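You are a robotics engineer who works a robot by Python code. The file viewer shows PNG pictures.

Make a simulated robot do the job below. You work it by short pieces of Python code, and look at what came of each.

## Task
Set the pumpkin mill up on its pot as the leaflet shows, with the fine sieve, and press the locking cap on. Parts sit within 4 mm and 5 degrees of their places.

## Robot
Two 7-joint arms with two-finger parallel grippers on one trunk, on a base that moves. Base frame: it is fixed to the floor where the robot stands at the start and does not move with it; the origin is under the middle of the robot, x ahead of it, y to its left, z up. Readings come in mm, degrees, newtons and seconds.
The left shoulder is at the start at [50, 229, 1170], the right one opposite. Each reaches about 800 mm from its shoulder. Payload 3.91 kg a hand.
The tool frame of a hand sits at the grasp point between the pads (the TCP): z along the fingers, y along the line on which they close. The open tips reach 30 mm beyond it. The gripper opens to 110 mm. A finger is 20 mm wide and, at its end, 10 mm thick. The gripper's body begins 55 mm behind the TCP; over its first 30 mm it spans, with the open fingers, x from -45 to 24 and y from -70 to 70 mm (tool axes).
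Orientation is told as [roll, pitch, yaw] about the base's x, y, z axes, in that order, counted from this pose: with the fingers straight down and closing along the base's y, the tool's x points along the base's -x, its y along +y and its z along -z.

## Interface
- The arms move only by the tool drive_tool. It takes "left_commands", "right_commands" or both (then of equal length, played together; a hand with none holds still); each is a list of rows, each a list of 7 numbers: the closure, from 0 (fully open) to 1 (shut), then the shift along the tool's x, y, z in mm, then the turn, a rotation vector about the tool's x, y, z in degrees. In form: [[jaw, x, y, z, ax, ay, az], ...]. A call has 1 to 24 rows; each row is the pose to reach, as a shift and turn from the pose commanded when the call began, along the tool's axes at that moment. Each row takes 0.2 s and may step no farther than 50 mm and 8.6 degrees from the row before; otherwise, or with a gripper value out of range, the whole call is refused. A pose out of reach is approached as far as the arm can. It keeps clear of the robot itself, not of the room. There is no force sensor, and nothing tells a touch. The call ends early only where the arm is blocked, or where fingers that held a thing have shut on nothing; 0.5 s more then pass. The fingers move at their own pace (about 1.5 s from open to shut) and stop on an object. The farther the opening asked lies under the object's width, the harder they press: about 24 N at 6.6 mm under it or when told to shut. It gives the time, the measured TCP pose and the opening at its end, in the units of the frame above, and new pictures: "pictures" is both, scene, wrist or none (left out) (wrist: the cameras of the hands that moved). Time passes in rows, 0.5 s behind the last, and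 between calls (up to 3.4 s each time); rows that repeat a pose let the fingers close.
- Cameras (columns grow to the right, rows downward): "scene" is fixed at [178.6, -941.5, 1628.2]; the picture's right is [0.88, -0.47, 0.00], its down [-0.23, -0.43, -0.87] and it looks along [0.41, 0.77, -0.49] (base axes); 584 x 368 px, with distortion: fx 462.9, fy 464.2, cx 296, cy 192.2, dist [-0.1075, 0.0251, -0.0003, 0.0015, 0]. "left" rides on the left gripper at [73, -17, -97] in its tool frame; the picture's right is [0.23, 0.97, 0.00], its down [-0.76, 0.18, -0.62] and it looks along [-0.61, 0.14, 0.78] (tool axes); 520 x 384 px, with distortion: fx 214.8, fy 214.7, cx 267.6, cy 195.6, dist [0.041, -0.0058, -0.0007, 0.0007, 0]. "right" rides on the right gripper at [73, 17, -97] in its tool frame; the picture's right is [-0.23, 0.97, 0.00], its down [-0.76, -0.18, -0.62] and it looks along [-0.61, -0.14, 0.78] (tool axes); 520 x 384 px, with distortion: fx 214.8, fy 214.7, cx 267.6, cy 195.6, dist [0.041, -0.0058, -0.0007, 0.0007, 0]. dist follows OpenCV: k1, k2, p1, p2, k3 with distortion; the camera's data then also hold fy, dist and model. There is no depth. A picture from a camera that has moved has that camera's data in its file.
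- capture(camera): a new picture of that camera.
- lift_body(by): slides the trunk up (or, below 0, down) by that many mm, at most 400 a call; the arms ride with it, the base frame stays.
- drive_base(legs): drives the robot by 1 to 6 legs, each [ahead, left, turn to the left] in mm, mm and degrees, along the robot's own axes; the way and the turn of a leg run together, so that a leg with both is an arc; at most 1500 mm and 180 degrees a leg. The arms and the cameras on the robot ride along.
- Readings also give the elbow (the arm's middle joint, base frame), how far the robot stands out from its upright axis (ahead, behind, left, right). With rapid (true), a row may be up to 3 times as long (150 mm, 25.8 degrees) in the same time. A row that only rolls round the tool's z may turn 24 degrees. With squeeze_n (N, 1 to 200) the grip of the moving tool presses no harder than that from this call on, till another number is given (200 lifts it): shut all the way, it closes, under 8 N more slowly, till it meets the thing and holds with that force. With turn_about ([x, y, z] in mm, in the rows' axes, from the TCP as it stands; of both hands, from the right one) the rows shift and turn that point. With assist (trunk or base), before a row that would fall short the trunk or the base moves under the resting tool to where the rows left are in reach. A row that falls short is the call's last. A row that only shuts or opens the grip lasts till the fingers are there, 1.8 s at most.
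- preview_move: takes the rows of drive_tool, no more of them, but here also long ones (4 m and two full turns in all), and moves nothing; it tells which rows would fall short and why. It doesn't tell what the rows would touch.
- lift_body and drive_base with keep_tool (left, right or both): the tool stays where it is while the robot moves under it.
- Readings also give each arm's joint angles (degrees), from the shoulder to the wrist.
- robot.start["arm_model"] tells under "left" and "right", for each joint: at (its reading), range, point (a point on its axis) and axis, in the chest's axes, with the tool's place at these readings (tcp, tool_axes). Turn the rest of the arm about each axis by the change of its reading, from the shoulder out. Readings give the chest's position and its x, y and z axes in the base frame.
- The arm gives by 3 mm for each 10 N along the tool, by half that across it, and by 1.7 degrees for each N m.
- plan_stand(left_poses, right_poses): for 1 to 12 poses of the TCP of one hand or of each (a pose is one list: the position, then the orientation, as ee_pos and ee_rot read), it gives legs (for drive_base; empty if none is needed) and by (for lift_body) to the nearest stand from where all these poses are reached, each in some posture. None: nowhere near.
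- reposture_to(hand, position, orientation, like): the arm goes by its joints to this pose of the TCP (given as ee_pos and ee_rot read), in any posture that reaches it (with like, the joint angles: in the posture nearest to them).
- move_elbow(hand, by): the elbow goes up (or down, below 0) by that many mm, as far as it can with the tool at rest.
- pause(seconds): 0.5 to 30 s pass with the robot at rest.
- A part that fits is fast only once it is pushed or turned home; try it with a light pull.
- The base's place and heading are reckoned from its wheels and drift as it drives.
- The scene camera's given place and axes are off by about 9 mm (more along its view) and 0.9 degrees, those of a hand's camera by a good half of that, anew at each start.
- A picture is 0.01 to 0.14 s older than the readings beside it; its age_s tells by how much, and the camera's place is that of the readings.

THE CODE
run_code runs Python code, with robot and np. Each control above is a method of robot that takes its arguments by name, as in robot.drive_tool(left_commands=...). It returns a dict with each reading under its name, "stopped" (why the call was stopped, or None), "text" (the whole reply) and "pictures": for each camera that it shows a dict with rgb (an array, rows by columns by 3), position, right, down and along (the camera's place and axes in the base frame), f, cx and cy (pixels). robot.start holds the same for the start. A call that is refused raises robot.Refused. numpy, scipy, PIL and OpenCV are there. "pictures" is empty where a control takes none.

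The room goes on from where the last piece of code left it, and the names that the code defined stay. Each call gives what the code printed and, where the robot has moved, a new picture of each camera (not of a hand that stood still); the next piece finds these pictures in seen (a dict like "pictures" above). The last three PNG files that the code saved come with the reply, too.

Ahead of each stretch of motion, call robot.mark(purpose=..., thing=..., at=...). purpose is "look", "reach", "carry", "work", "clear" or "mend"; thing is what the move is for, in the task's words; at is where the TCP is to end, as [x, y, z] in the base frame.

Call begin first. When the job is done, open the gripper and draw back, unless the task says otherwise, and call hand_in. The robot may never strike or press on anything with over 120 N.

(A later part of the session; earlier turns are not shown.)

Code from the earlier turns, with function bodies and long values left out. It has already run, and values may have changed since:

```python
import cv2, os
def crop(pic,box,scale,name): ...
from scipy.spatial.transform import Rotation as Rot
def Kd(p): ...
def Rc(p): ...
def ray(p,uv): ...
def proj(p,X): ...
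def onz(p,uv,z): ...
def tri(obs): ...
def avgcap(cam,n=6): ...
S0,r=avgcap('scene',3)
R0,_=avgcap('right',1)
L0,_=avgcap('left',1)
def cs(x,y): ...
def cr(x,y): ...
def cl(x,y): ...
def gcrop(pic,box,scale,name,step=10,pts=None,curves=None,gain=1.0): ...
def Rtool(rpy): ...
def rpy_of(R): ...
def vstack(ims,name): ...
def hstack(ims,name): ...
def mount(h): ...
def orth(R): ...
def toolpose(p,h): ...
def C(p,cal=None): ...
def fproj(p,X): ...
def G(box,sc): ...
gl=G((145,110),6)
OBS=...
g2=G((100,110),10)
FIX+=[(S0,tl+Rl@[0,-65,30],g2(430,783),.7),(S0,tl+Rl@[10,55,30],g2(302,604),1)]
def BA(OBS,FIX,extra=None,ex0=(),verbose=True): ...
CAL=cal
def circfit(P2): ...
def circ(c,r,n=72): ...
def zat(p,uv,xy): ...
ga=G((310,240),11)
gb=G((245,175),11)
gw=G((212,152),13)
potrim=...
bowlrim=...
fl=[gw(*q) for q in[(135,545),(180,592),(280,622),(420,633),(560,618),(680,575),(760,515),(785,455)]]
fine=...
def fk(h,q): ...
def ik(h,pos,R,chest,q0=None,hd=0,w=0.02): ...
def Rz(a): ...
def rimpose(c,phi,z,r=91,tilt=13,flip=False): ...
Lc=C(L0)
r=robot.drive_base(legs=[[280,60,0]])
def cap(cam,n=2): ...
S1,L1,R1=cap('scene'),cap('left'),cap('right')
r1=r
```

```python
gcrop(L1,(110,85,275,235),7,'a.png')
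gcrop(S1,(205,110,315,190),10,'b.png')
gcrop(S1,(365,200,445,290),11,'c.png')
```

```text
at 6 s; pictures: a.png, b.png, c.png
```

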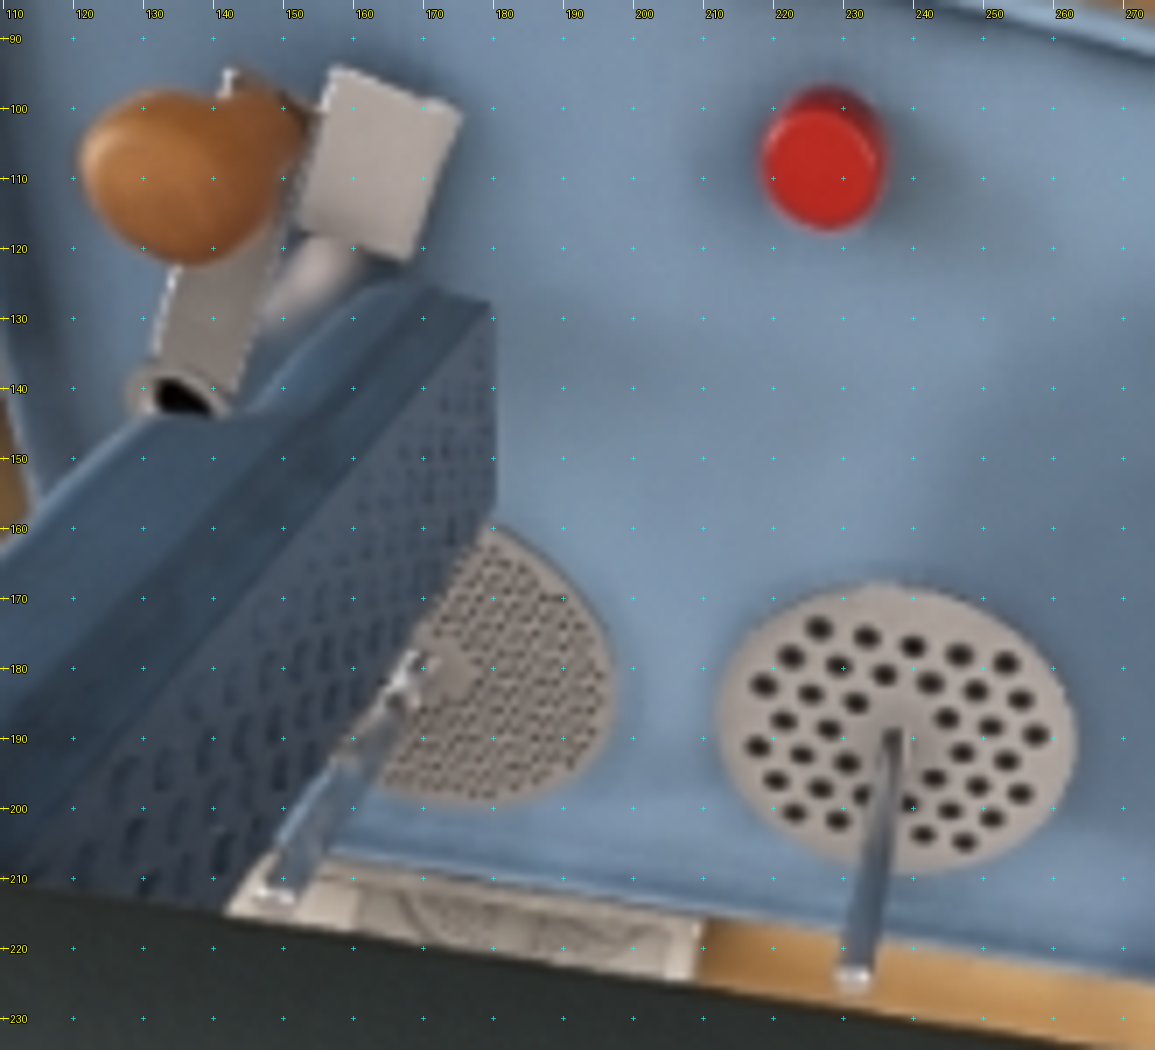

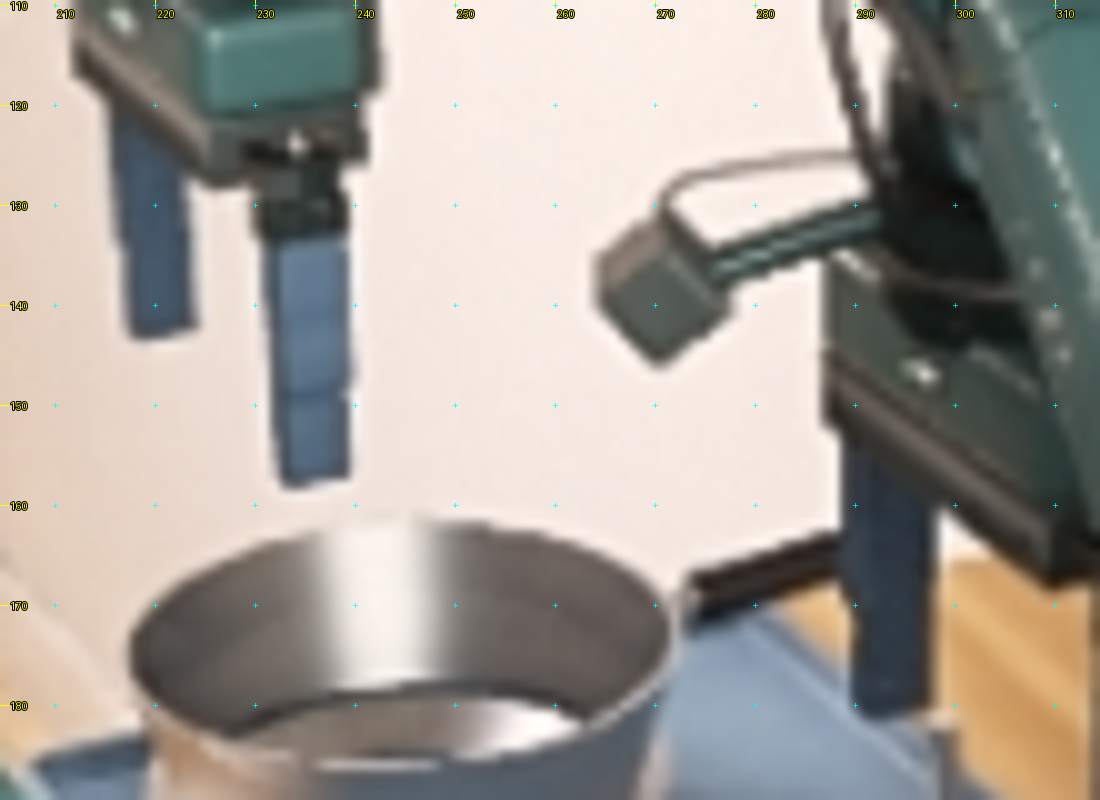

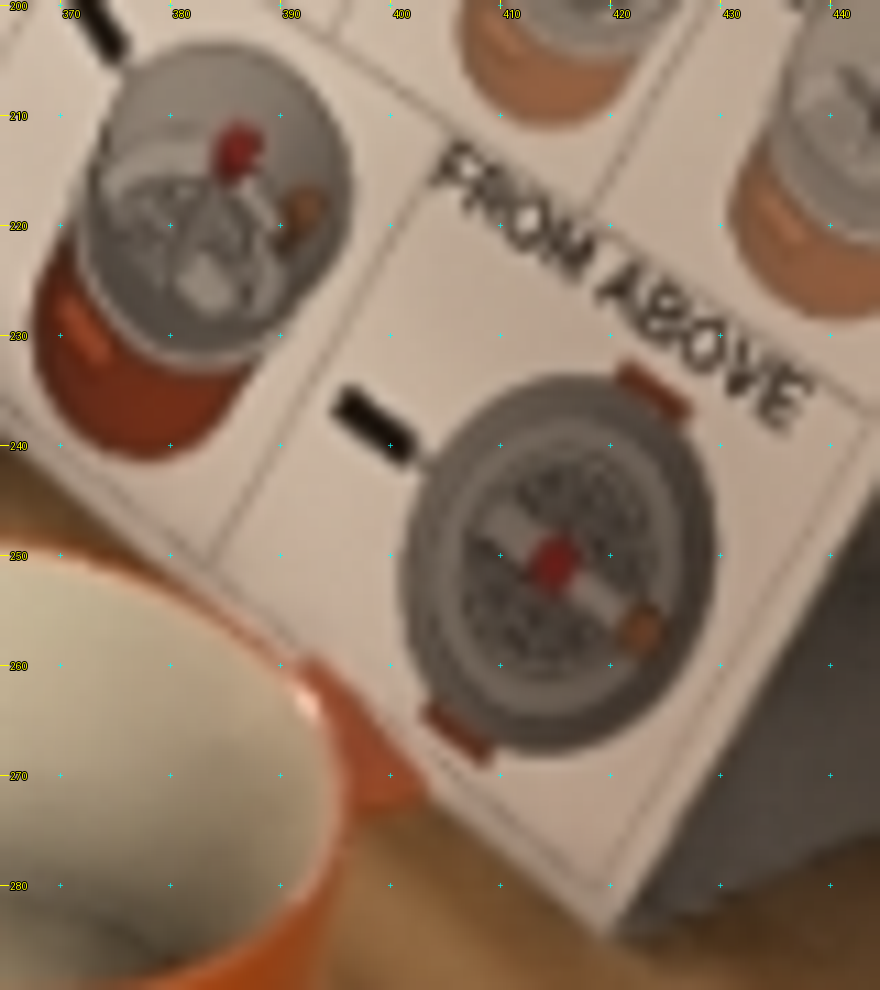

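```python
class Fit:
    def __init__(s): s.v={};s.terms=[];s.pics={}
    def var(s,n,x,prior=None,mu=None):
        if n not in s.v:
            s.v[n]=np.atleast_1d(np.array(x,float))
            if prior is not None:
                m=s.v[n].copy() if mu is None else mu
                s.add('prior '+n,[n],lambda V,n=n,m=m,pr=np.array(prior,float):(V[n]-m)/pr)
    def add(s,name,deps,f): s.terms=[t for t in s.terms if t[0]!=name]+[(name,deps,f)]
    def pic(s,n,p,old=False,sg=(.1,.7)):
        p['n']=n;p['old']=old;p['R0']=orth(Rc(p));s.pics[n]=p
        if p['cam']!='scene': s.var('n_'+n,np.zeros(6),[sg[0]]*3+[sg[1]]*3)
    def deps(s,p): return ['cal_'+p['cam']]+(['n_'+p['n']] if p['cam']!='scene' else [])+(['odo'] if p['old'] else [])
    def cam(s,p,V=None,local=False):
        V=V or s.v;R=p['R0'] if 'R0' in p else orth(Rc(p));t=np.array(p['position'],float)
        if local: t,R=mount(p['cam'])
        else:
            if p.get('old'): Ro=Rz(V['odo'][2]);R=Ro@R;t=Ro@t+np.r_[V['odo'][:2],0]
            if 'n_'+p.get('n','?') in V: c=V['n_'+p['n']];R=cv2.Rodrigues(np.radians(c[:3]))[0]@R;t=t+c[3:]
        c=V['cal_'+p['cam']];q=dict(p);q['position']=t+R@c[3:];q['right'],q['down'],q['along']=(R@cv2.Rodrigues(np.radians(c[:3]))[0]).T;q['tool']=(t,R)
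        return q
    def tool(s,p,V=None):
        t,R=s.cam(p,V)['tool'];tm,Rm=mount(p['cam']);Rt=R@Rm.T;return t-Rt@tm,Rt
    def pt(s,n,obs,sg=.5):
        if n not in s.v: s.var(n,tri([(s.cam(p),uv) for p,uv in obs])[0])
        for p,uv in obs: s.add(f'pt {n} {p["n"]}',[n]+s.deps(p),lambda V,p=p,uv=uv:(fproj(s.cam(p,V),V[n])[0]-uv)/sg)
    def circle(s,name,p,uvs,deps,f,sg=.6):
        uvs=np.array(uvs,float);rl=np.atleast_2d(ray(dict(p,right=[1,0,0],down=[0,1,0],along=[0,0,1]),uvs))
        def g(V):
            q=s.cam(p,V);x,y,z,r=f(V);d=rl@Rc(q).T;X=q['position']+d*((z-q['position'][2])/d[:,2])[:,None]
            e=X-[x,y,z];n=np.linalg.norm(e,axis=1)[:,None];e=e/n;Y=np.array([x,y,z])+e*r
            a=fproj(q,Y);b=fproj(q,Y+np.cross([0,0,1],e)*.1)-a;b/=np.linalg.norm(b,axis=1)[:,None];w=uvs-a
            return (w[:,0]*b[:,1]-w[:,1]*b[:,0])/sg
        s.add(f'circ {name} {p["n"]}',deps+s.deps(p),g)
    def solve(s,it=8):
        names=list(s.v);off=dict(zip(names,np.cumsum([0]+[len(s.v[n]) for n in names])));N=sum(len(v) for v in s.v.values())
        for _ in range(it):
            A=np.eye(N)*1e-6;b=np.zeros(N)
            for nm,deps,f in s.terms:
                r0=np.atleast_1d(f(s.v));J=[];ix=[]
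                for d in dict.fromkeys(deps):
                    for k in range(len(s.v[d])):
                        V=dict(s.v);x=V[d].copy();x[k]+=1e-3;V[d]=x;J.append((np.atleast_1d(f(V))-r0)/1e-3);ix.append(off[d]+k)
                J=np.array(J).T;w=1/np.sqrt(1+(r0/2)**2);A[np.ix_(ix,ix)]+=J.T@(J*w[:,None]);b[ix]+=J.T@(w*r0)
            dx=-np.linalg.solve(A,b)
            for n in names: s.v[n]=s.v[n]+dx[off[n]:off[n]+len(s.v[n])]
            if abs(dx).max()<.01:break
        s.cov=np.linalg.inv(A);s.off=off;sd=np.sqrt(np.diag(s.cov));s.sd={n:sd[off[n]:off[n]+len(s.v[n])] for n in names}
    def show(s,names=None,thr=1.8):
        for n in names or s.v:
            if names or not n.startswith('_'):print(n,s.v[n].round(2),'+-',s.sd[n].round(2))
        for nm,d,f in s.terms:
            r=np.atleast_1d(f(s.v))
            if abs(r).max()>thr:print('  !!',nm,r.round(1))
F=Fit()
F.var('cal_scene',CAL['scene'],[.7,.7,.7,8,8,12],mu=0)
for h in('left','right'):F.var('cal_'+h,CAL[h],[.4,.4,.4,3,3,5],mu=0)
F.var('odo',[0,0,0],[5,5,.5])
F.pic('S0',S0);F.pic('S1',S1);F.pic('L0',L0,True);F.pic('R0',R0,True);F.pic('L1',L1);F.pic('R1',R1)
for n,o in OBS.items():F.pt(n if n in('captop','ph1','ph2') else '_'+n,o)
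tl,Rl=toolpose(L0,'left');tr,Rr=toolpose(R0,'right')
for i,(p,X,uv,sg) in enumerate(FIX[:8]):
    Xl=Rl.T@(X-tl) if p is L0 else Rr.T@(X-tr)
    F.add(f'tip{i}',['cal_'+p['cam']],lambda V,p=p,Xl=Xl,uv=uv:(fproj(F.cam(p,V,local=True),Xl)[0]-uv)/1.0)
def toolpt(name,ph,Xl,pc,uv,sg):
    def f(V):
        t,R=F.tool(ph,V);return (fproj(F.cam(pc,V),t+R@Xl)[0]-uv)/sg
    F.add(name,F.deps(ph)+F.deps(pc),f)
gS1=G((205,110),10)
toolpt('st1',L0,[0,-65,30],S0,g2(430,783),.7);toolpt('st2',L1,[0,-65,30],S1,gS1(316,485),.7);toolpt('st3',L1,[0,55,30],S1,gS1(165,336),.7);toolpt('st4',R1,[0,55,30],S1,gS1(893,717),.7)
la=G((285,115),8);rb=G((115,80),7);rc=G((325,0),6.4);ld=G((110,85),7);se=G((365,200),11)
for i,(a,b) in enumerate(zip([(739,690),(868,660),(1001,628),(671,947),(727,935),(899,901)],[(819,628),(913,647),(1006,664),(794,813),(837,820),(965,842)])):
    F.pt(f'_c{i}',[(R1,rc(*a)),(L1,ld(*b))],.3)
F.var('zs',858)
for i in range(6):F.add(f'cz{i}',[f'_c{i}','zs'],lambda V,i=i:(V[f'_c{i}'][2]-V['zs'])/.2)
F.pt('coarsetop',[(R1,rc(1163,985)),(L1,ld(853,979)),(S0,gb(598,77))])
F.pt('finetop',[(L1,ld(276,897)),(S0,gb(863,292))])
F.pt('cranktop',[(R1,rc(383,567)),(L1,ld(178,400)),(S0,gb(484,478))])
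F.pt('captop',[(L1,ld(821,167))])
F.pt('ph1',[(R1,rb(452,60))]);F.pt('ph2',[(R1,rb(190,74))])
F.pt('ph3',[(R1,rb(704,910)),(S0,ga(915,215))])
F.pt('_lf1',[(R1,rb(912,1063)),(S1,se(555,566))]);F.pt('_lf2',[(R1,rb(820,1079)),(S1,se(641,631))]);F.pt('_lf3',[(R1,rb(1120,1029)),(S1,se(375,427))])
F.var('pot',[733,-230,951,82]);F.var('bowl',[697,410,935,95])
F.circle('pot',S0,potrim,['pot'],lambda V:V['pot'])
F.circle('pot',R1,[rb(*q) for q in[(55,470),(75,370),(140,287),(250,237),(360,226),(500,252),(640,318),(760,425),(830,540),(854,640),(838,745),(770,825),(620,890),(215,762),(150,700),(80,585)]],['pot'],lambda V:V['pot'])
F.circle('bowl',S0,bowlrim[1:],['bowl'],lambda V:V['bowl'],.8)
F.circle('bowl',S1,[gS1(*q) for q in[(127,660),(160,605),(160,712),(230,747)]],['bowl'],lambda V:V['bowl'],.8)
F.circle('bowl',L1,[la(*q) for q in[(60,610),(85,490),(150,380),(270,275),(420,198),(600,160),(760,178),(890,243),(965,340),(986,460),(960,570),(900,665),(520,880),(400,890),(250,863),(140,800),(78,710)]],['bowl'],lambda V:V['bowl'])
F.var('flange',[880,91])
ff=lambda V:np.r_[V['bowl'][:2],V['flange']]
F.circle('flange',S0,fl,['bowl','flange'],ff,.8)
F.circle('flange',L1,[la(*q) for q in[(55,450),(90,330),(170,230),(300,135),(420,87),(560,69),(680,98),(770,155)]],['bowl','flange'],ff)
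F.var('knee',[880,80]);fk_=lambda V:np.r_[V['bowl'][:2],V['knee']]
F.circle('knee',L1,[la(*q) for q in[(115,490),(150,585),(250,660),(370,683),(450,675),(715,510),(765,380),(750,270),(690,195)]],['bowl','knee'],fk_)
F.var('seat',[860,60]);fs_=lambda V:np.r_[V['bowl'][:2],V['seat']]
F.circle('seat',L1,[la(*q) for q in[(181,430),(200,510),(270,570),(370,594),(425,590),(645,430),(662,350),(635,265),(570,210)]],['bowl','seat'],fs_)
F.var('hole',[860,50]);fh_=lambda V:np.r_[V['bowl'][:2],V['hole']]
F.circle('hole',L1,[la(*q) for q in[(202,420),(222,490),(290,543),(370,559),(435,553),(610,400),(620,340),(590,265),(520,212)]],['bowl','hole'],fh_)
F.var('rs',57)
fd=lambda V:np.r_[V['finetop'][:2],V['zs'],V['rs']];cd=lambda V:np.r_[V['coarsetop'][:2],V['zs'],V['rs']]
F.circle('fine',S0,fine,['finetop','zs','rs'],fd,.8)
F.circle('fine',R1,[rc(*q) for q in[(54,970),(85,870),(170,783),(310,731),(420,760),(468,850),(455,925),(200,1096),(100,1062)]],['finetop','zs','rs'],fd)
F.circle('fine',L1,[ld(*q) for q in[(500,526),(575,585),(616,680),(585,770),(490,809),(400,800)]],['finetop','zs','rs'],fd)
F.circle('coarse',R1,[rc(*q) for q in[(584,890),(625,765),(740,645),(860,583),(970,567),(1070,615),(1088,710),(1020,840),(860,960),(720,991),(620,960)]],['coarsetop','zs','rs'],cd)
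F.circle('coarse',L1,[ld(*q) for q in[(717,710),(760,625),(885,582),(1010,630),(1077,740),(1030,838),(920,874),(780,828)]],['coarsetop','zs','rs'],cd)
F.add('sametop',['finetop','coarsetop'],lambda V:(V['finetop'][2]-V['coarsetop'][2])/.2)
F.add('phz',['ph1','ph2','ph3'],lambda V:np.array([V['ph1'][2]-V['ph2'][2],V['ph1'][2]-V['ph3'][2]])/.5)
F.solve();F.show()
```

```text
cal_scene [ 0.77 -0.15  0.1  -4.91 -8.63  0.04] +- [0.18 0.19 0.15 4.17 3.85 6.65]
cal_left [ 0.55  0.13 -0.08  0.32  3.57  4.47] +- [0.17 0.2  0.17 0.65 0.57 0.74]
cal_right [-0.34 -0.36 -0.2  -1.58  0.61  1.28] +- [0.17 0.18 0.16 0.6  0.55 0.75]
odo [-3.41  4.97 -0.63] +- [1.86 2.72 0.23]
n_L0 [ 0.01 -0.01 -0.    0.11 -0.08  0.16] +- [0.09 0.09 0.1  0.67 0.68 0.66]
n_R0 [-0.01  0.04 -0.02 -0.17  0.17 -0.5 ] +- [0.09 0.09 0.1  0.67 0.68 0.67]
n_L1 [-0.01  0.05  0.02 -0.21  0.19 -0.07] +- [0.09 0.09 0.09 0.64 0.66 0.64]
n_R1 [-0.02 -0.06  0.02  0.29 -0.33  0.33] +- [0.09 0.09 0.09 0.64 0.66 0.63]
captop [626.08 167.68 875.24] +- [1.25 1.23 2.15]
ph1 [ 627.77 -190.1   935.16] +- [1.19 1.42 1.95]
ph2 [ 619.84 -237.4   935.06] +- [1.26 1.67 1.96]
zs [860.76] +- [2.25]
coarsetop [798.3  209.15 964.83] +- [1.76 1.42 1.72]
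finetop [802.49  67.17 964.8 ] +- [1.73 1.08 1.72]
cranktop [680.73  54.09 949.04] +- [1.12 0.95 1.68]
ph3 [ 831.69 -224.38  935.18] +- [2.19 1.9  1.98]
pot [ 726.38 -232.13  950.49   81.94] +- [1.45 1.63 1.84 0.57]
bowl [686.83 389.6  942.27  93.48] +- [1.64 2.2  2.31 0.78]
flange [889.29  90.41] +- [2.67 1.  ]
knee [883.55  75.25] +- [3.04 0.81]
seat [868.28  57.25] +- [3.14 0.67]
hole [861.08  50.51] +- [3.19 0.63]
rs [56.26] +- [0.35]
at 6 s; pictures: none, as the robot has not moved
```

```python
F.pt('hstart',[(L1,la(298,902)),(S0,gw(812,233))],1.);F.solve();F.show(['hstart'])
zh=F.v['hstart'][2];bc=F.v['bowl'][:2]
ang=lambda v:np.degrees(np.arctan2(v[1],v[0]))
print('handle az',ang(F.v['hstart'][:2]-bc),ang(onz(F.cam(L1),la(245,1015),zh)[:2]-bc),ang(onz(F.cam(S0),gw(1005,175),zh)[:2]-bc),np.linalg.norm(onz(F.cam(S0),gw(1005,175),zh)[:2]-bc))
print('pot az',ang(F.v['ph3']-F.v['ph1']),ang(F.v['ph1']-F.v['ph2']))
def meas(h,r,p=None):
    t=np.array(r[h+'_ee_pos']);R=Rtool(r[h+'_ee_rot'])
    if p is not None:
        t2,R2=toolpose(p,h);t=(t+t2)/2;R=orth(R+R2)
    return t,R
CMD={'left':list(meas('left',r1,L1))+[0.],'right':list(meas('right',r1,R1))+[0.]}
jw=lambda w:1-w/110.
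def dense(h,way,blend=40,M=600):
    # way: list of (pos,R or None,jaw or None); corners are rounded, turn and jaw are spread along the way
    t0,R0_,j0=CMD[h];P_=[t0]+[np.array(w[0],float) for w in way]
    L=np.r_[0,np.cumsum([max(np.linalg.norm(b-a),1e-3) for a,b in zip(P_[:-1],P_[1:])])];u=np.linspace(0,L[-1],M)
    lin=lambda x:np.array([np.interp(x,L,[p[k] for p in P_]) for k in range(3)]).T
    X=lin(u)
    bl=np.broadcast_to(blend,max(len(P_)-2,1))
    for i in range(1,len(P_)-1):
        b=min(bl[i-1],(L[i]-L[i-1])*(1 if i==1 else .5),(L[i+1]-L[i])*(1 if i==len(P_)-2 else .5));m=abs(u-L[i])<b;k=((u[m]-L[i]+b)/(2*b))[:,None]
        X[m]=(1-k)**2*lin(L[i]-b)+2*k*(1-k)*P_[i]+k*k*lin(L[i]+b)
    kR=[(0,R0_)]+[(L[i+1],w[1]) for i,w in enumerate(way) if w[1] is not None];kJ=[(0,j0)]+[(L[i+1],w[2]) for i,w in enumerate(way) if w[2] is not None]
    if kR[-1][0]<L[-1]:kR.append((L[-1],kR[-1][1]))
    from scipy.spatial.transform import Slerp
    Rs=Slerp([k[0] for k in kR],Rot.from_matrix([k[1] for k in kR]))(np.clip(u,0,L[-1]))
    return X,Rs,np.interp(u,[k[0] for k in kJ],[k[1] for k in kJ])
def plan(ways,v=42,w=8.3,blend=40,n=None,ease=(2,2)):
    D={h:dense(h,wy,blend) for h,wy in ways.items()};cost={}
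    for h,(X,Rs,J) in D.items():
        c=np.maximum(np.linalg.norm(np.diff(X,axis=0),axis=1)/v,np.degrees((Rs[:-1].inv()*Rs[1:]).magnitude())/w)+1e-9;cost[h]=np.r_[0,np.cumsum(c)]
    N=n or int(np.ceil(max(c[-1] for c in cost.values())+sum(ease)/2))
    tt=np.linspace(0,N,N*50+1);sp=np.minimum(1,np.minimum((tt+1e-6)/max(ease[0],1e-6),(N-tt+1e-6)/max(ease[1],1e-6)));ss=np.cumsum(sp);ss=(ss/ss[-1])[50::50]
    out={}
    for h,(X,Rs,J) in D.items():
        t0,R0_,_=CMD[h];idx=np.round(np.interp(ss*cost[h][-1],cost[h],np.arange(len(X)))).astype(int)
        out[h]=[[float(np.clip(J[i],0,1))]+(R0_.T@(X[i]-t0)).tolist()+np.degrees(Rot.from_matrix(R0_.T@Rs[int(i)].as_matrix()).as_rotvec()).tolist() for i in idx]
    return out
def prev(pl): 
    print({h:len(v) for h,v in pl.items()},robot.preview_move(**{h+'_commands':v for h,v in pl.items()})['text'])
LOG=[]
def run(pl,**kw):
    r=robot.drive_tool(**{h+'_commands':v for h,v in pl.items()},**kw)
    for h,v in pl.items():
        t0,R0_,_=CMD[h];e=v[-1];CMD[h]=[t0+R0_@e[1:4],R0_@Rot.from_rotvec(np.radians(e[4:])).as_matrix(),e[0]]
    if r['stopped']:print('STOPPED',r['stopped']);print(r['text'])
    for h in pl:
        print(h,'cmd',CMD[h][0].round(1),rpy_of(CMD[h][1]).round(2),'read',r[h+'_ee_pos'],r[h+'_ee_rot'],'w',r[h+'_width'],'q',r[h+'_joint angles'],'el',r[h+'_elbow'])
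    print('t',r['time_s'],'chest',r['chest position']);LOG.append((r,{h:list(CMD[h]) for h in CMD}))
    return r
HA=ang(F.v['hstart'][:2]-bc)
PHI=52;TILT=16.0
def bowlgrasp(c,zr,phi,rr=93.5,depth=8):
    p,R=rimpose(c,phi,zr,r=rr,tilt=TILT,flip=True);return p+R[:,2]*depth,R
pg,Rg=bowlgrasp(bc,F.v['bowl'][2],PHI);pre=pg-Rg[:,2]*65
print(pg,pre,rpy_of(Rg))
pl=plan({'left':[(pg-Rg[:,2]*135,None,None),(pre,Rg,jw(40))],'right':[((555,-325,1095),Rtool([0,0,0]),None)]},blend=70)
prev(pl)
```

```text
hstart [798.14 391.54 930.96] +- [5.18 4.74 5.53]
handle az 1.0128096629833814 1.8016575365031087 2.8983868481103543 173.32104654427144
pot az -9.542670143802317 80.48058799116725
[743.02 461.52 934.61] [754.05 475.63 997.09] [ 16.   0. 142.]
{'left': 20, 'right': 20} every row is in reach
at 6 s; pictures: scene
```

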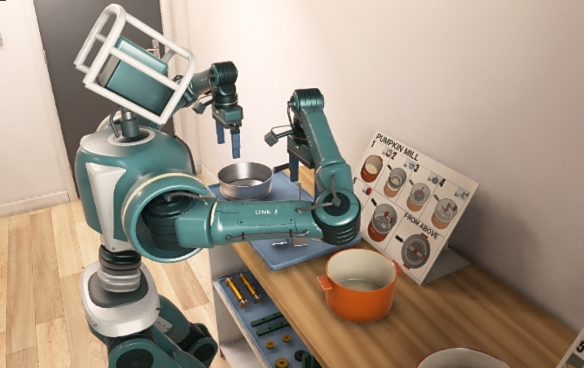

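```python
robot.mark(purpose='reach',thing='mill bowl',at=pg.round().tolist())
r2=run(pl)
S2,L2,R2=cap('scene'),cap('left'),cap('right')
for p,h in((L2,'left'),(R2,'right')):
    t,R=toolpose(p,h);print(t,rpy_of(R))
F.pic('S2',S2);F.pic('L2',L2);F.pic('R2',R2)
def bowlcurves(p,c=None,dz=0):
    q=F.cam(p);c=F.v['bowl'][:2] if c is None else c
    return [fproj(q,circ([c[0],c[1],z+dz],r)) for z,r in(F.v['bowl'][2:],F.v['flange'],F.v['knee'],F.v['seat'],F.v['hole'])]
gcrop(L2,(0,0,520,300),2.8,'a.png',step=20,curves=bowlcurves(L2))
gcrop(R2,(200,100,460,260),5,'b.png',step=20,curves=[fproj(F.cam(R2),circ(F.v['pot'][:3],F.v['pot'][3]))])
```

```text
left cmd [754.  475.6 997.1] [ 16.   0. 142.] read [754.4, 478.3, 995.8] [16.0, -0.1, 142.0] w 41.1 q [94.0, 59.7, -94.4, 68.4, -73.8, 97.8, -28.6] el [489.7, 544.5, 1180.2]
right cmd [ 555. -325. 1095.] [-0.  0. -0.] read [554.9, -325.1, 1094.0] [0.0, 0.1, 0.1] w 109.8 q [102.8, 92.1, -77.1, 127.6, -74.0, 110.3, -141.7] el [321.9, -484.8, 1173.7]
t 10.9 chest [265.9, 55.9, 1168.3]
[755.37 477.6  997.89] [ 16.    -0.06 142.13]
[ 555.09 -323.93 1095.7 ] [-0.03  0.    0.08]
at 11 s; pictures: scene, right, left, a.png, b.png
```

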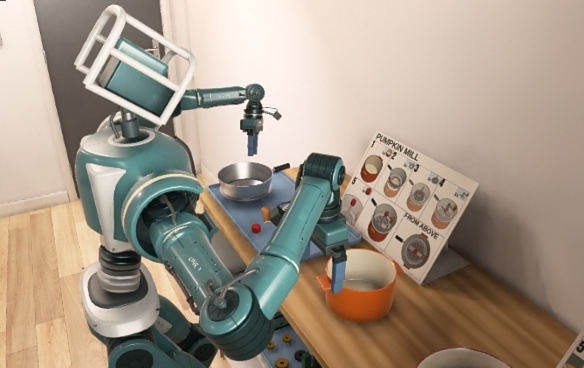

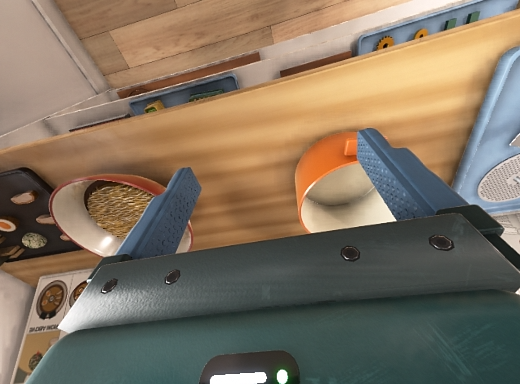

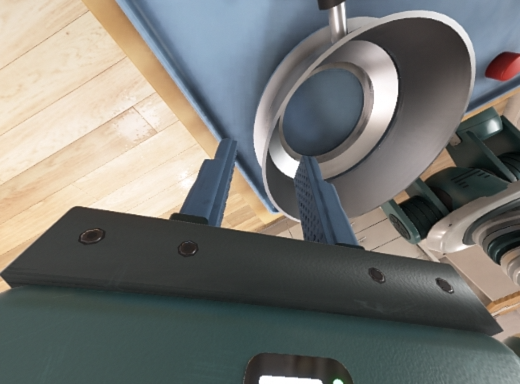

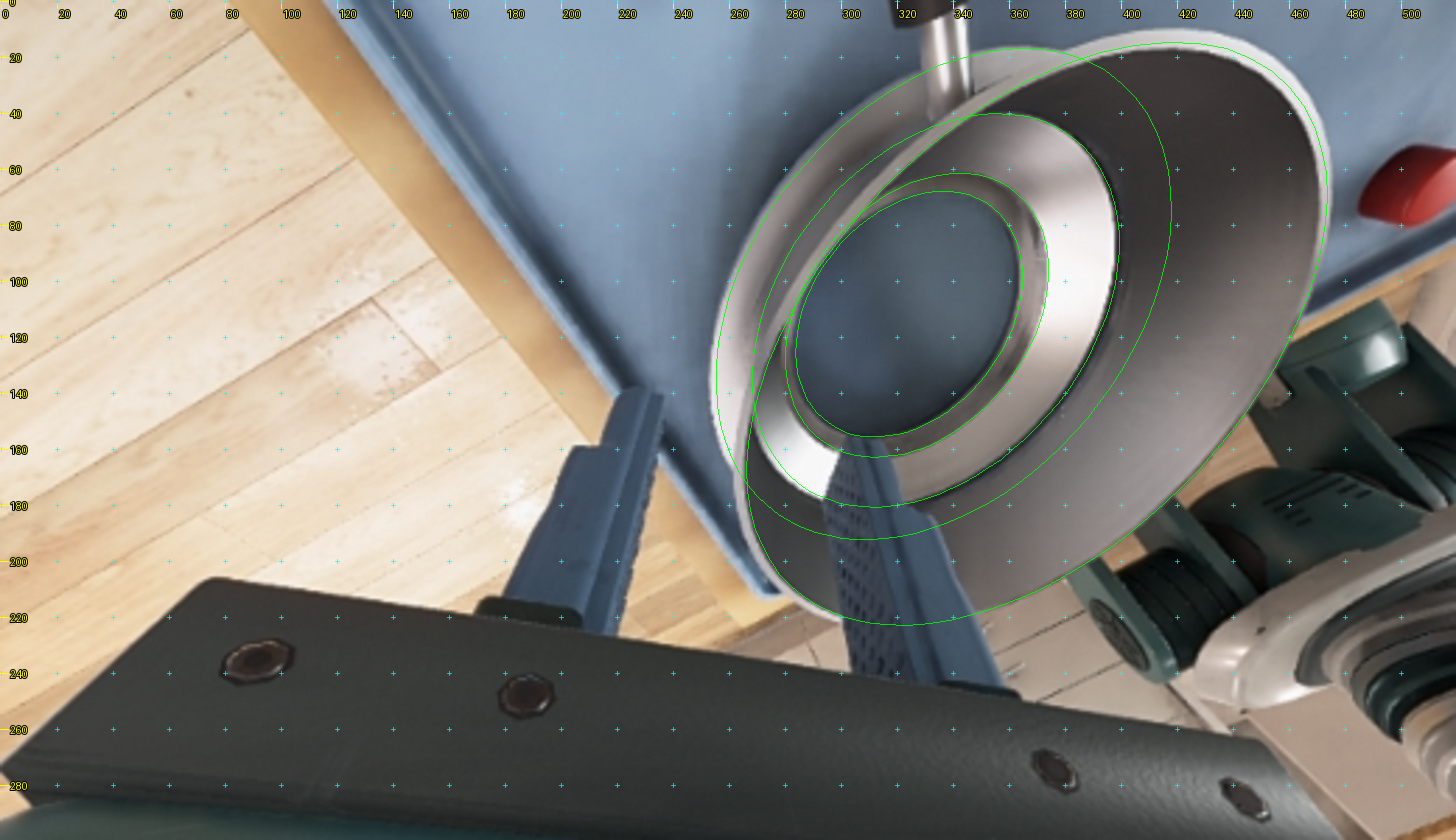

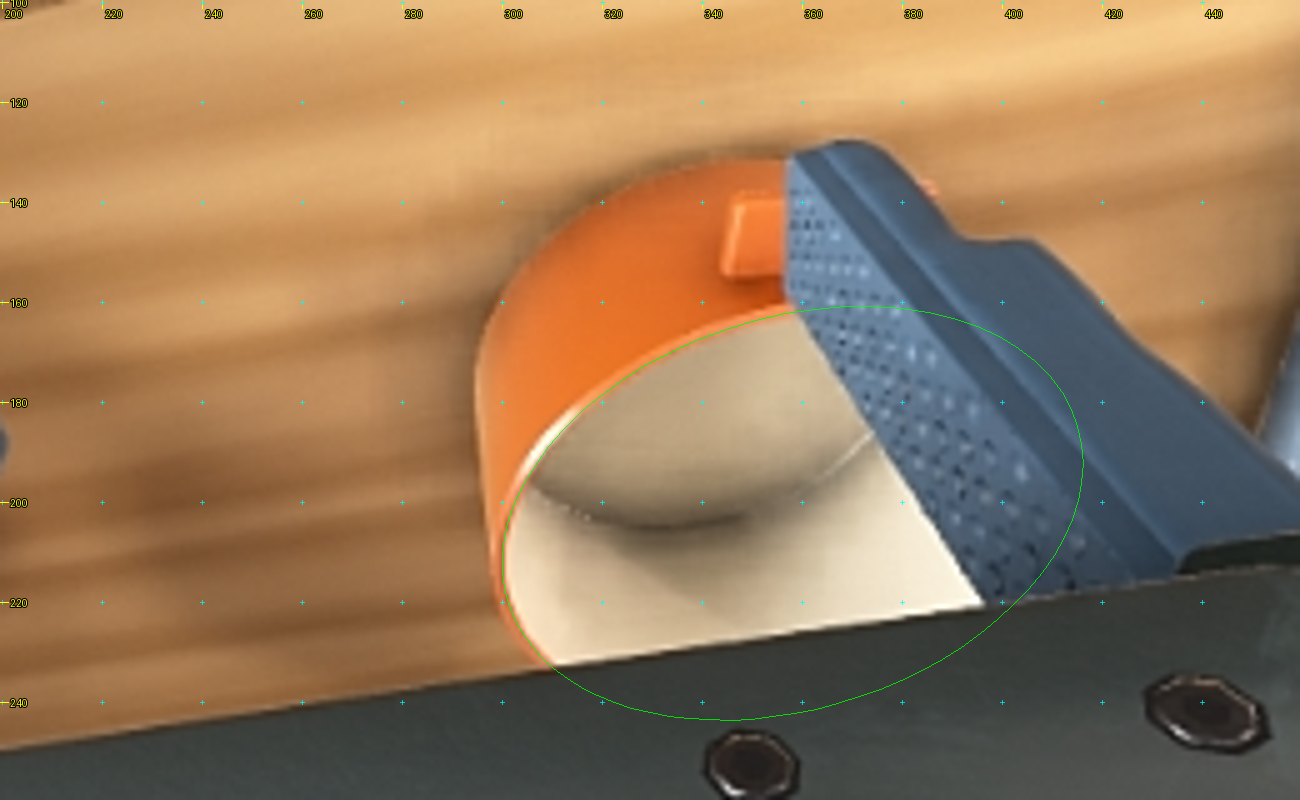

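```python
from scipy.ndimage import map_coordinates,gaussian_filter
def snap(p,uv,nrm,k=3,pol=0,chan=None,minG=6):
    im=p['rgb'].astype(float);out=[];ss=np.arange(-k-1,k+1.01,.1)
    for a,n_ in zip(uv,nrm):
        if not(3<a[0]<im.shape[1]-4 and 3<a[1]<im.shape[0]-4):continue
        tg=np.array([-n_[1],n_[0]]);pr=0
        for o in(-.7,0,.7):
            xy=a+o*tg+ss[:,None]*n_;pr=pr+np.array([map_coordinates(im[...,c],[xy[:,1],xy[:,0]],order=1) for c in range(3)])/3
        g=gaussian_filter(pr,(0,5),order=(0,1),mode='nearest')*10
        g=np.linalg.norm(g,axis=0)/1.73 if pol==0 else pol*(np.array(chan if chan is not None else [1/3]*3)@g)
        g=g[10:-10];i=int(np.argmax(g))
        if g[i]>minG and 0<i<len(g)-1: out.append(a+ss[10+i]*n_)
    return np.array(out).reshape(-1,2)
def snapc(p,c,angs,mask=None,**kw):
    q=F.cam(p);a=np.radians(angs);P_=lambda r,a:fproj(q,np.c_[c[0]+r*np.cos(a),c[1]+r*np.sin(a),c[2]+0*a])
    uv=P_(c[3],a);t=P_(c[3],a+.01)-uv;n=np.c_[t[:,1],-t[:,0]];n/=np.linalg.norm(n,axis=1)[:,None];n*=np.sign(((P_(c[3]+.5,a)-uv)*n).sum(1))[:,None]
    if mask is not None: m=np.array([mask(*u) for u in uv],bool);uv=uv[m];n=n[m]
    return snap(p,uv,n,**kw)
F.var('rimw',1.2);F.var('potw',1.8)
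mk=lambda u,v:not(290<u<358 and v>150 and u<322+(v-150)*.55) and v<205+(u-75)*.125
allp=[]
for it in range(2):
    allp=[]
    for nm,deps,f,an,pol,k in[('rimin',['bowl','rimw'],lambda V:V['bowl']-[0,0,0,V['rimw'][0]],np.r_[-110:20:8,70:120:10],1,3),
        ('rimout',['bowl','rimw'],lambda V:V['bowl']+[0,0,0,V['rimw'][0]],np.r_[-110:-25:8],-1,4),
        ('flange',['bowl','flange'],ff,np.r_[-25:-8:8,12:100:6],0,3),('knee',['bowl','knee'],fk_,np.r_[-150:-20:10,110:150:10],-1,3),('hole',['bowl','hole'],fh_,np.r_[-170:0:12,90:150:12],1,2)]:
        pts=snapc(L2,f(F.v),an,mask=mk,pol=pol,k=k);F.circle(nm,L2,pts,deps,f,.7);allp+=list(pts)
    fpi=lambda V:V['pot']-[0,0,0,V['potw'][0]]
    pp2=snapc(R2,fpi(F.v),np.r_[180:330:8],mask=lambda u,v:u<354 and v<230,pol=-1,chan=[0,0,1]);F.circle('potin',R2,pp2,['pot','potw'],fpi,.7)
    pp1=snapc(R1,fpi(F.v),np.r_[0:360:12],mask=lambda u,v:not(150<u<198 and v>185),pol=-1,chan=[0,0,1],k=2);F.circle('potin',R1,pp1,['pot','potw'],fpi,.7)
    F.solve()
F.pt('ph2',[(R2,G((200,100),5)(733,203))]);F.pt('ph1',[(R2,G((200,100),5)(937,186))],.8)
F.solve();F.show()
gcrop(L2,(240,0,490,235),5,'a.png',step=20,pts=allp)
gcrop(L2,(195,125,345,225),8,'b.png',step=10,pts=fproj(F.cam(L2,local=True),[[x,y,30] for x in(-10,10) for y in(-20.55,20.55)]))
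```

```text
cal_scene [ 0.94 -0.12  0.13 -4.86 -4.11 -6.16] +- [0.14 0.14 0.13 3.31 3.17 3.94]
cal_left [ 0.44  0.18 -0.09  0.26  3.25  4.5 ] +- [0.13 0.14 0.13 0.54 0.48 0.69]
cal_right [-0.42 -0.34 -0.06 -1.68  0.5   1.06] +- [0.15 0.15 0.12 0.54 0.53 0.74]
odo [-5.05  4.85 -0.64] +- [1.39 2.64 0.22]
n_L0 [ 0.02  0.    0.    0.12 -0.03  0.14] +- [0.09 0.09 0.1  0.67 0.67 0.66]
n_R0 [-0.03  0.07 -0.02 -0.21  0.12 -0.58] +- [0.09 0.09 0.09 0.67 0.67 0.67]
n_L1 [ 0.04  0.05  0.01 -0.31  0.45  0.25] +- [0.09 0.08 0.09 0.61 0.63 0.58]
n_R1 [-0.01 -0.04  0.02  0.33 -0.54 -0.02] +- [0.08 0.08 0.09 0.58 0.61 0.59]
captop [626.68 168.51 874.19] +- [1.03 0.96 1.52]
ph1 [ 628.14 -190.85  933.05] +- [0.95 0.87 1.3 ]
ph2 [ 620.72 -239.22  932.87] +- [0.97 0.9  1.31]
zs [859.56] +- [1.34]
coarsetop [799.96 210.23 963.99] +- [1.14 0.88 1.13]
finetop [803.91  67.56 963.96] +- [1.15 0.77 1.13]
cranktop [681.45  54.46 948.1 ] +- [0.86 0.77 1.24]
ph3 [ 833.19 -225.63  933.08] +- [1.65 1.25 1.36]
pot [ 727.54 -232.85  947.91   82.62] +- [1.07 0.83 1.23 0.36]
bowl [687.58 391.12 942.37  93.99] +- [0.6  0.65 0.96 0.29]
flange [888.49  90.64] +- [1.22 0.38]
knee [882.43  75.67] +- [1.25 0.34]
seat [868.    57.44] +- [1.75 0.51]
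hole [860.88  50.73] +- [1.3  0.29]
rs [56.55] +- [0.25]
hstart [799.41 393.2  930.8 ] +- [4.85 4.29 5.2 ]
n_L2 [ 0.04 -0.02  0.01 -0.08 -0.2  -0.49] +- [0.09 0.09 0.1  0.66 0.66 0.62]
n_R2 [ 0.02 -0.06 -0.01  0.18  0.17  0.65] +- [0.1  0.09 0.1  0.64 0.65 0.68]
rimw [1.57] +- [0.08]
potw [1.22] +- [0.3]
  !! pt ph1 R0 [ 0.3 -1.9]
  !! pt ph2 R1 [-1.1  2.5]
  !! circ rimin L2 [-2.7  0.1  0.3  0.   0.2  0.2  0.2  0.2 -0.4  0.   0.1  0.1  0.1 -0.   0.1 -0.5 -0.3 -0.3 -0.1  0.   0.2]
  !! circ rimout L2 [ 0.2 -5.4  0.1  0.4  0.4  0.1 -0.  -0.2 -0.  -0.3  0.2]
  !! circ potin R2 [-0.8 -0.7  2.6 -0.4 -0.9 -1.4 -1.5 -1.6  1.8  1.4  1.   0.7  0.3  0.1]
at 11 s; pictures: a.png, b.png
```

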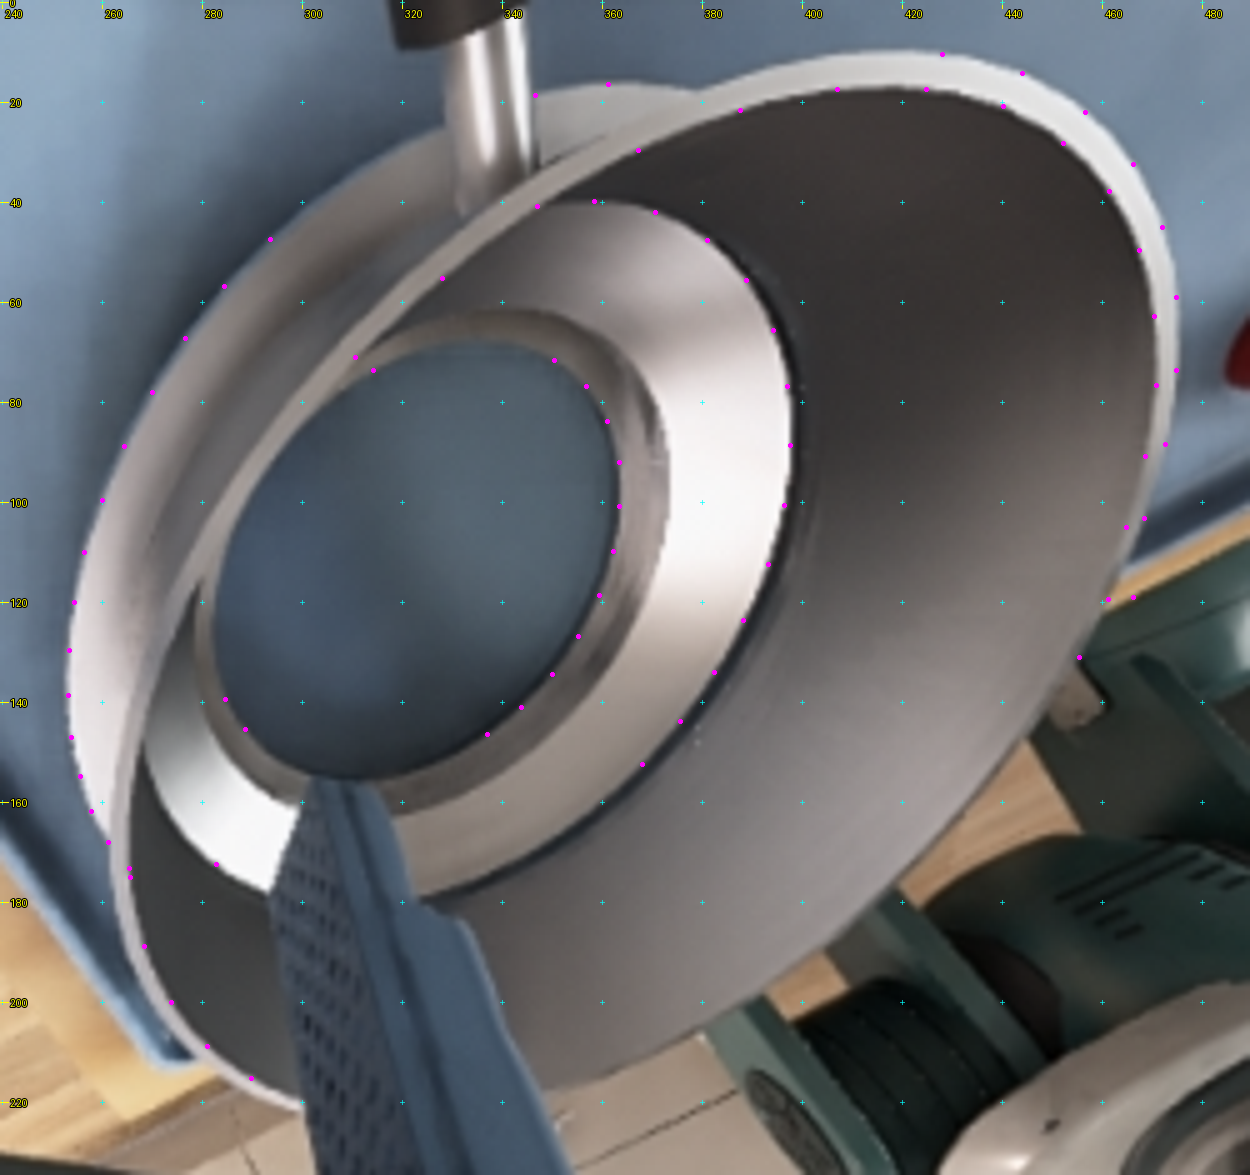

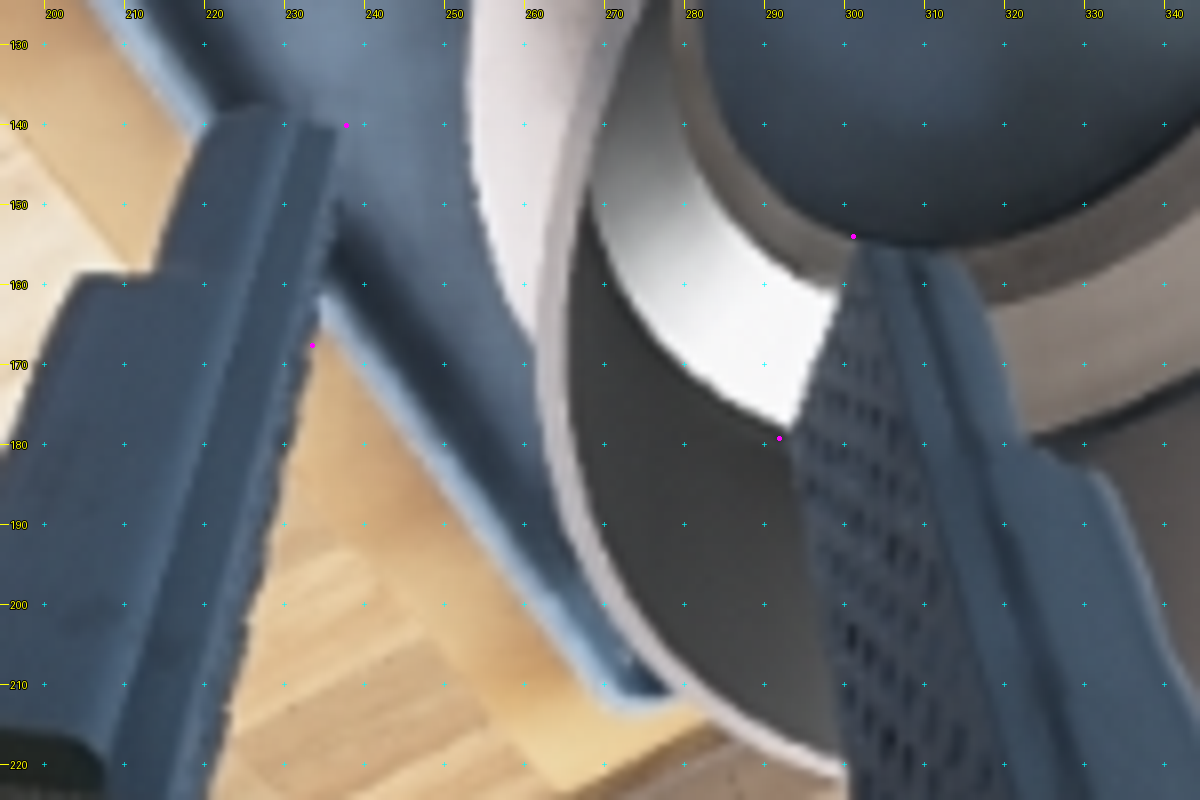

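```python
gt=G((195,125),8)
for i,(Xl,uv) in enumerate([([10,-20.55,30],gt(339,124)),([10,20.55,30],gt(859,243)),([-10,20.55,30],gt(787,440))]):
    F.add(f'tipL2_{i}',['cal_left'],lambda V,Xl=Xl,uv=uv:(fproj(F.cam(L2,V,local=True),Xl)[0]-uv)/1.0)
def eeprior(p,r):
    h=p['cam'];t=np.array(r[h+'_ee_pos']);R=Rtool(r[h+'_ee_rot'])
    def f(V):
        t2,R2_=F.tool(p,V);return np.r_[(t2-t)/.7,np.degrees(cv2.Rodrigues(R2_@R.T)[0].ravel())/.1]
    F.add('ee '+p['n'],F.deps(p),f)
for p,r in((L1,r1),(R1,r1),(L2,r2),(R2,r2)):eeprior(p,r)
F.solve();F.show(['bowl','pot','cal_left'],thr=9)
def sync(p,g=.7):
    h=p['cam'];t,R=F.tool(p);print('sync',h,(t-CMD[h][0]).round(2),np.degrees(Rot.from_matrix(R@CMD[h][1].T).as_rotvec()).round(2))
    CMD[h][0]=CMD[h][0]+g*(t-CMD[h][0]);CMD[h][1]=orth(CMD[h][1]*(1-g*.7)+R*g*.7)
sync(L2,.8);sync(R2,.5)
TILT=15.3;bc=F.v['bowl'][:2].copy()
print('handle az',[ang(onz(F.cam(L2),G((240,0),5)(*q),931)[:2]-bc) for q in((485,50),(492,150))])
pg,Rg=bowlgrasp(bc,F.v['bowl'][2],PHI,rr=93.8,depth=8)
pl=plan({'left':[(pg,Rg,jw(24))]},v=18)
pl['left'].append([1.0]+pl['left'][-1][1:])
r3=run(pl)
L3=cap('left');F.pic('L3',L3);eeprior(L3,r3)
gcrop(L3,(0,0,520,300),2.8,'a.png',step=20,curves=[c[(abs(c-[260,190])<400).all(1)] for c in bowlcurves(L3)])
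```

```text
bowl [687.26 391.45 941.41  93.99] +- [0.45 0.47 0.81 0.25]
pot [ 727.16 -233.61  946.98   82.7 ] +- [0.93 0.7  1.1  0.33]
cal_left [ 0.5   0.23 -0.12  0.11  3.27  4.55] +- [0.12 0.12 0.12 0.44 0.41 0.65]
sync left [ 0.9   2.21 -0.61] [0.07 0.05 0.07]
sync right [0.12 0.57 0.38] [-0.02  0.03  0.07]
handle az [np.float64(1.1134597184011683), np.float64(1.661671143455216)]
left cmd [743.7 463.7 933.7] [ 15.3   0.  142. ] read [743.2, 461.1, 935.8] [16.2, 0.1, 142.4] w 2.8 q [87.1, 61.4, -95.2, 73.9, -74.6, 89.2, -26.5] el [479.3, 549.4, 1158.6]
t 13.2 chest [266.0, 55.8, 1168.3]
at 13 s; pictures: scene, left, a.png
```

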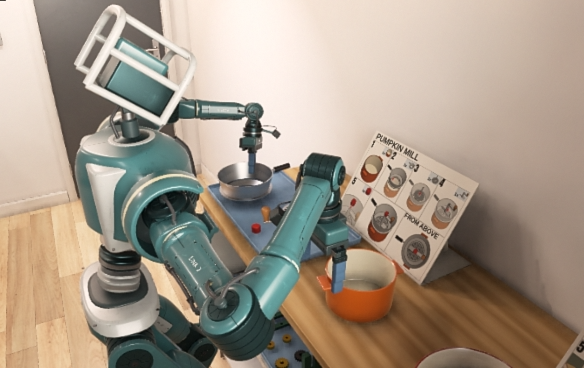

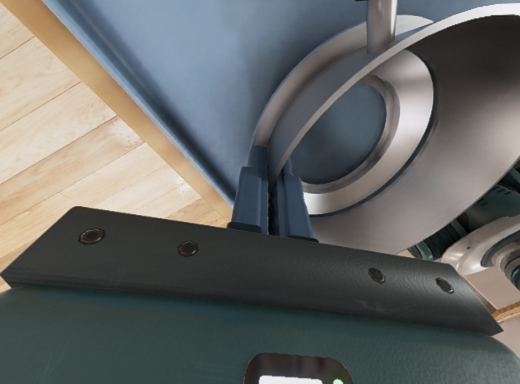

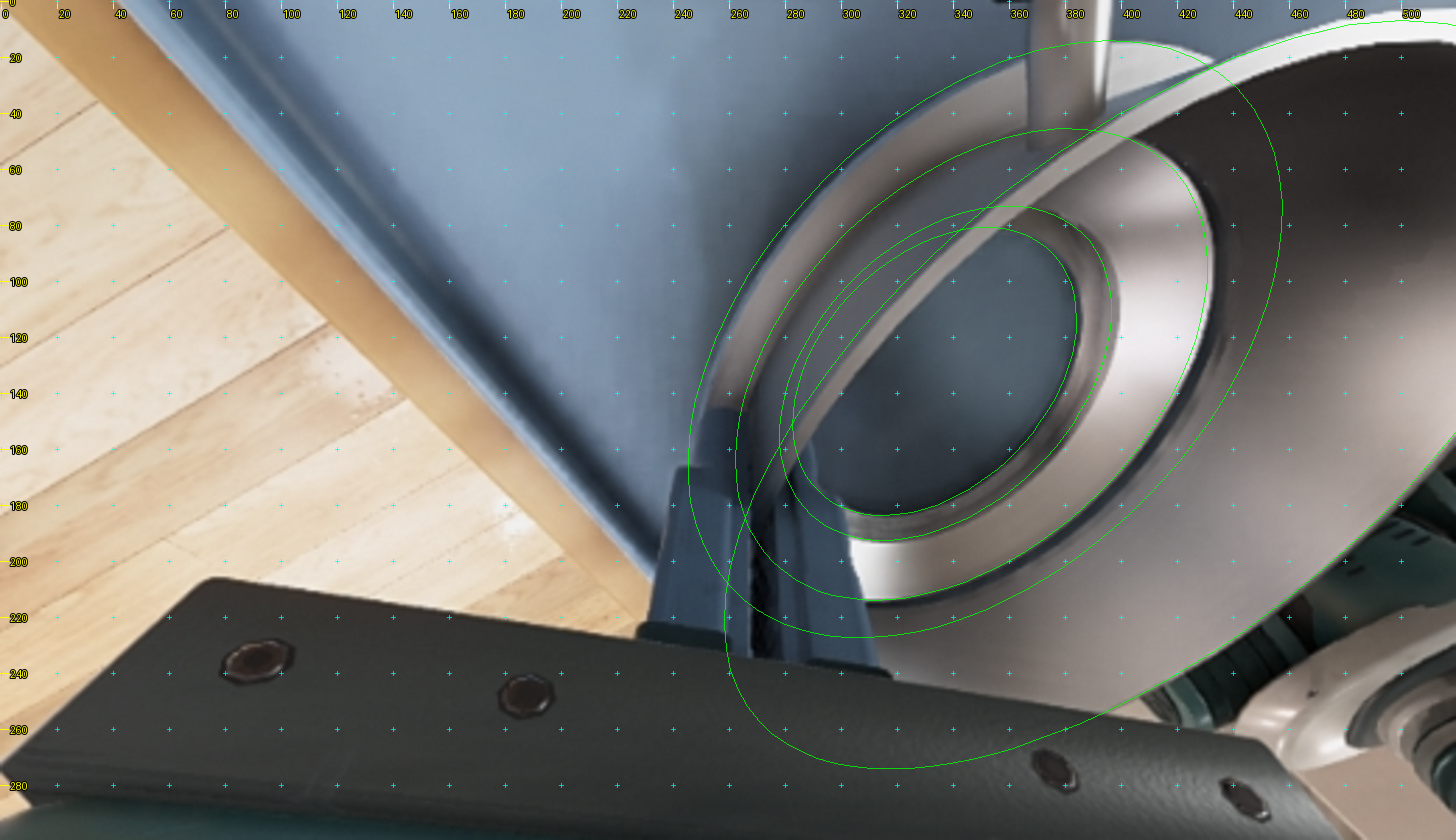

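```python
TILT=17.0;pc=F.v['pot'][:2].copy();zr=F.v['bowl'][2];PHI2=PHI+79
p_up,R_up=bowlgrasp(bc,zr+165,PHI)
p_ov,R_ov=bowlgrasp(pc,zr+175,PHI2);p_hv,_=bowlgrasp(pc,zr+118,PHI2)
pl=plan({'left':[(p_up,R_up,None),(p_ov,None,None),(p_hv,R_ov,None)]},v=40,blend=[90,55],ease=(3,4))
prev(pl)
robot.mark(purpose='carry',thing='mill bowl onto the pot',at=bowlgrasp(pc,zr+66,PHI2)[0].round().tolist())
assert len(pl['left'])<=24 and 'every row' in robot.preview_move(left_commands=pl['left'])['text']
r4=run(pl)
S4,L4,R4=cap('scene'),cap('left'),cap('right')
F.pic('S4',S4);F.pic('L4',L4);eeprior(L4,r4)
R4=dict(R2,rgb=R4['rgb'])
potc=lambda p:[fproj(F.cam(p),circ(F.v['pot'][:3],F.v['pot'][3]))]
gcrop(L4,(200,0,520,270),4,'a.png',step=20,curves=potc(L4)+[c[(abs(c-[260,190])<400).all(1)] for c in bowlcurves(L4,pc,118)])
gcrop(S4,(300,170,420,330),7,'b.png',curves=potc(S4)+bowlcurves(S4,pc,118)[:2])
gcrop(R4,(270,120,430,245),7,'c.png')
```

```text
{'left': 24} every row is in reach
left cmd [ 667.4 -164.8 1051.8] [  17.    0. -139.] read [665.3, -166.5, 1051.9] [16.7, 0.1, -138.9] w 2.5 q [111.6, -18.5, -100.8, 70.5, -75.1, 67.8, 128.8] el [585.9, 168.5, 1272.5]
t 18.6 chest [265.3, 55.4, 1169.2]
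at 19 s; pictures: scene, left, a.png, b.png, c.png
```

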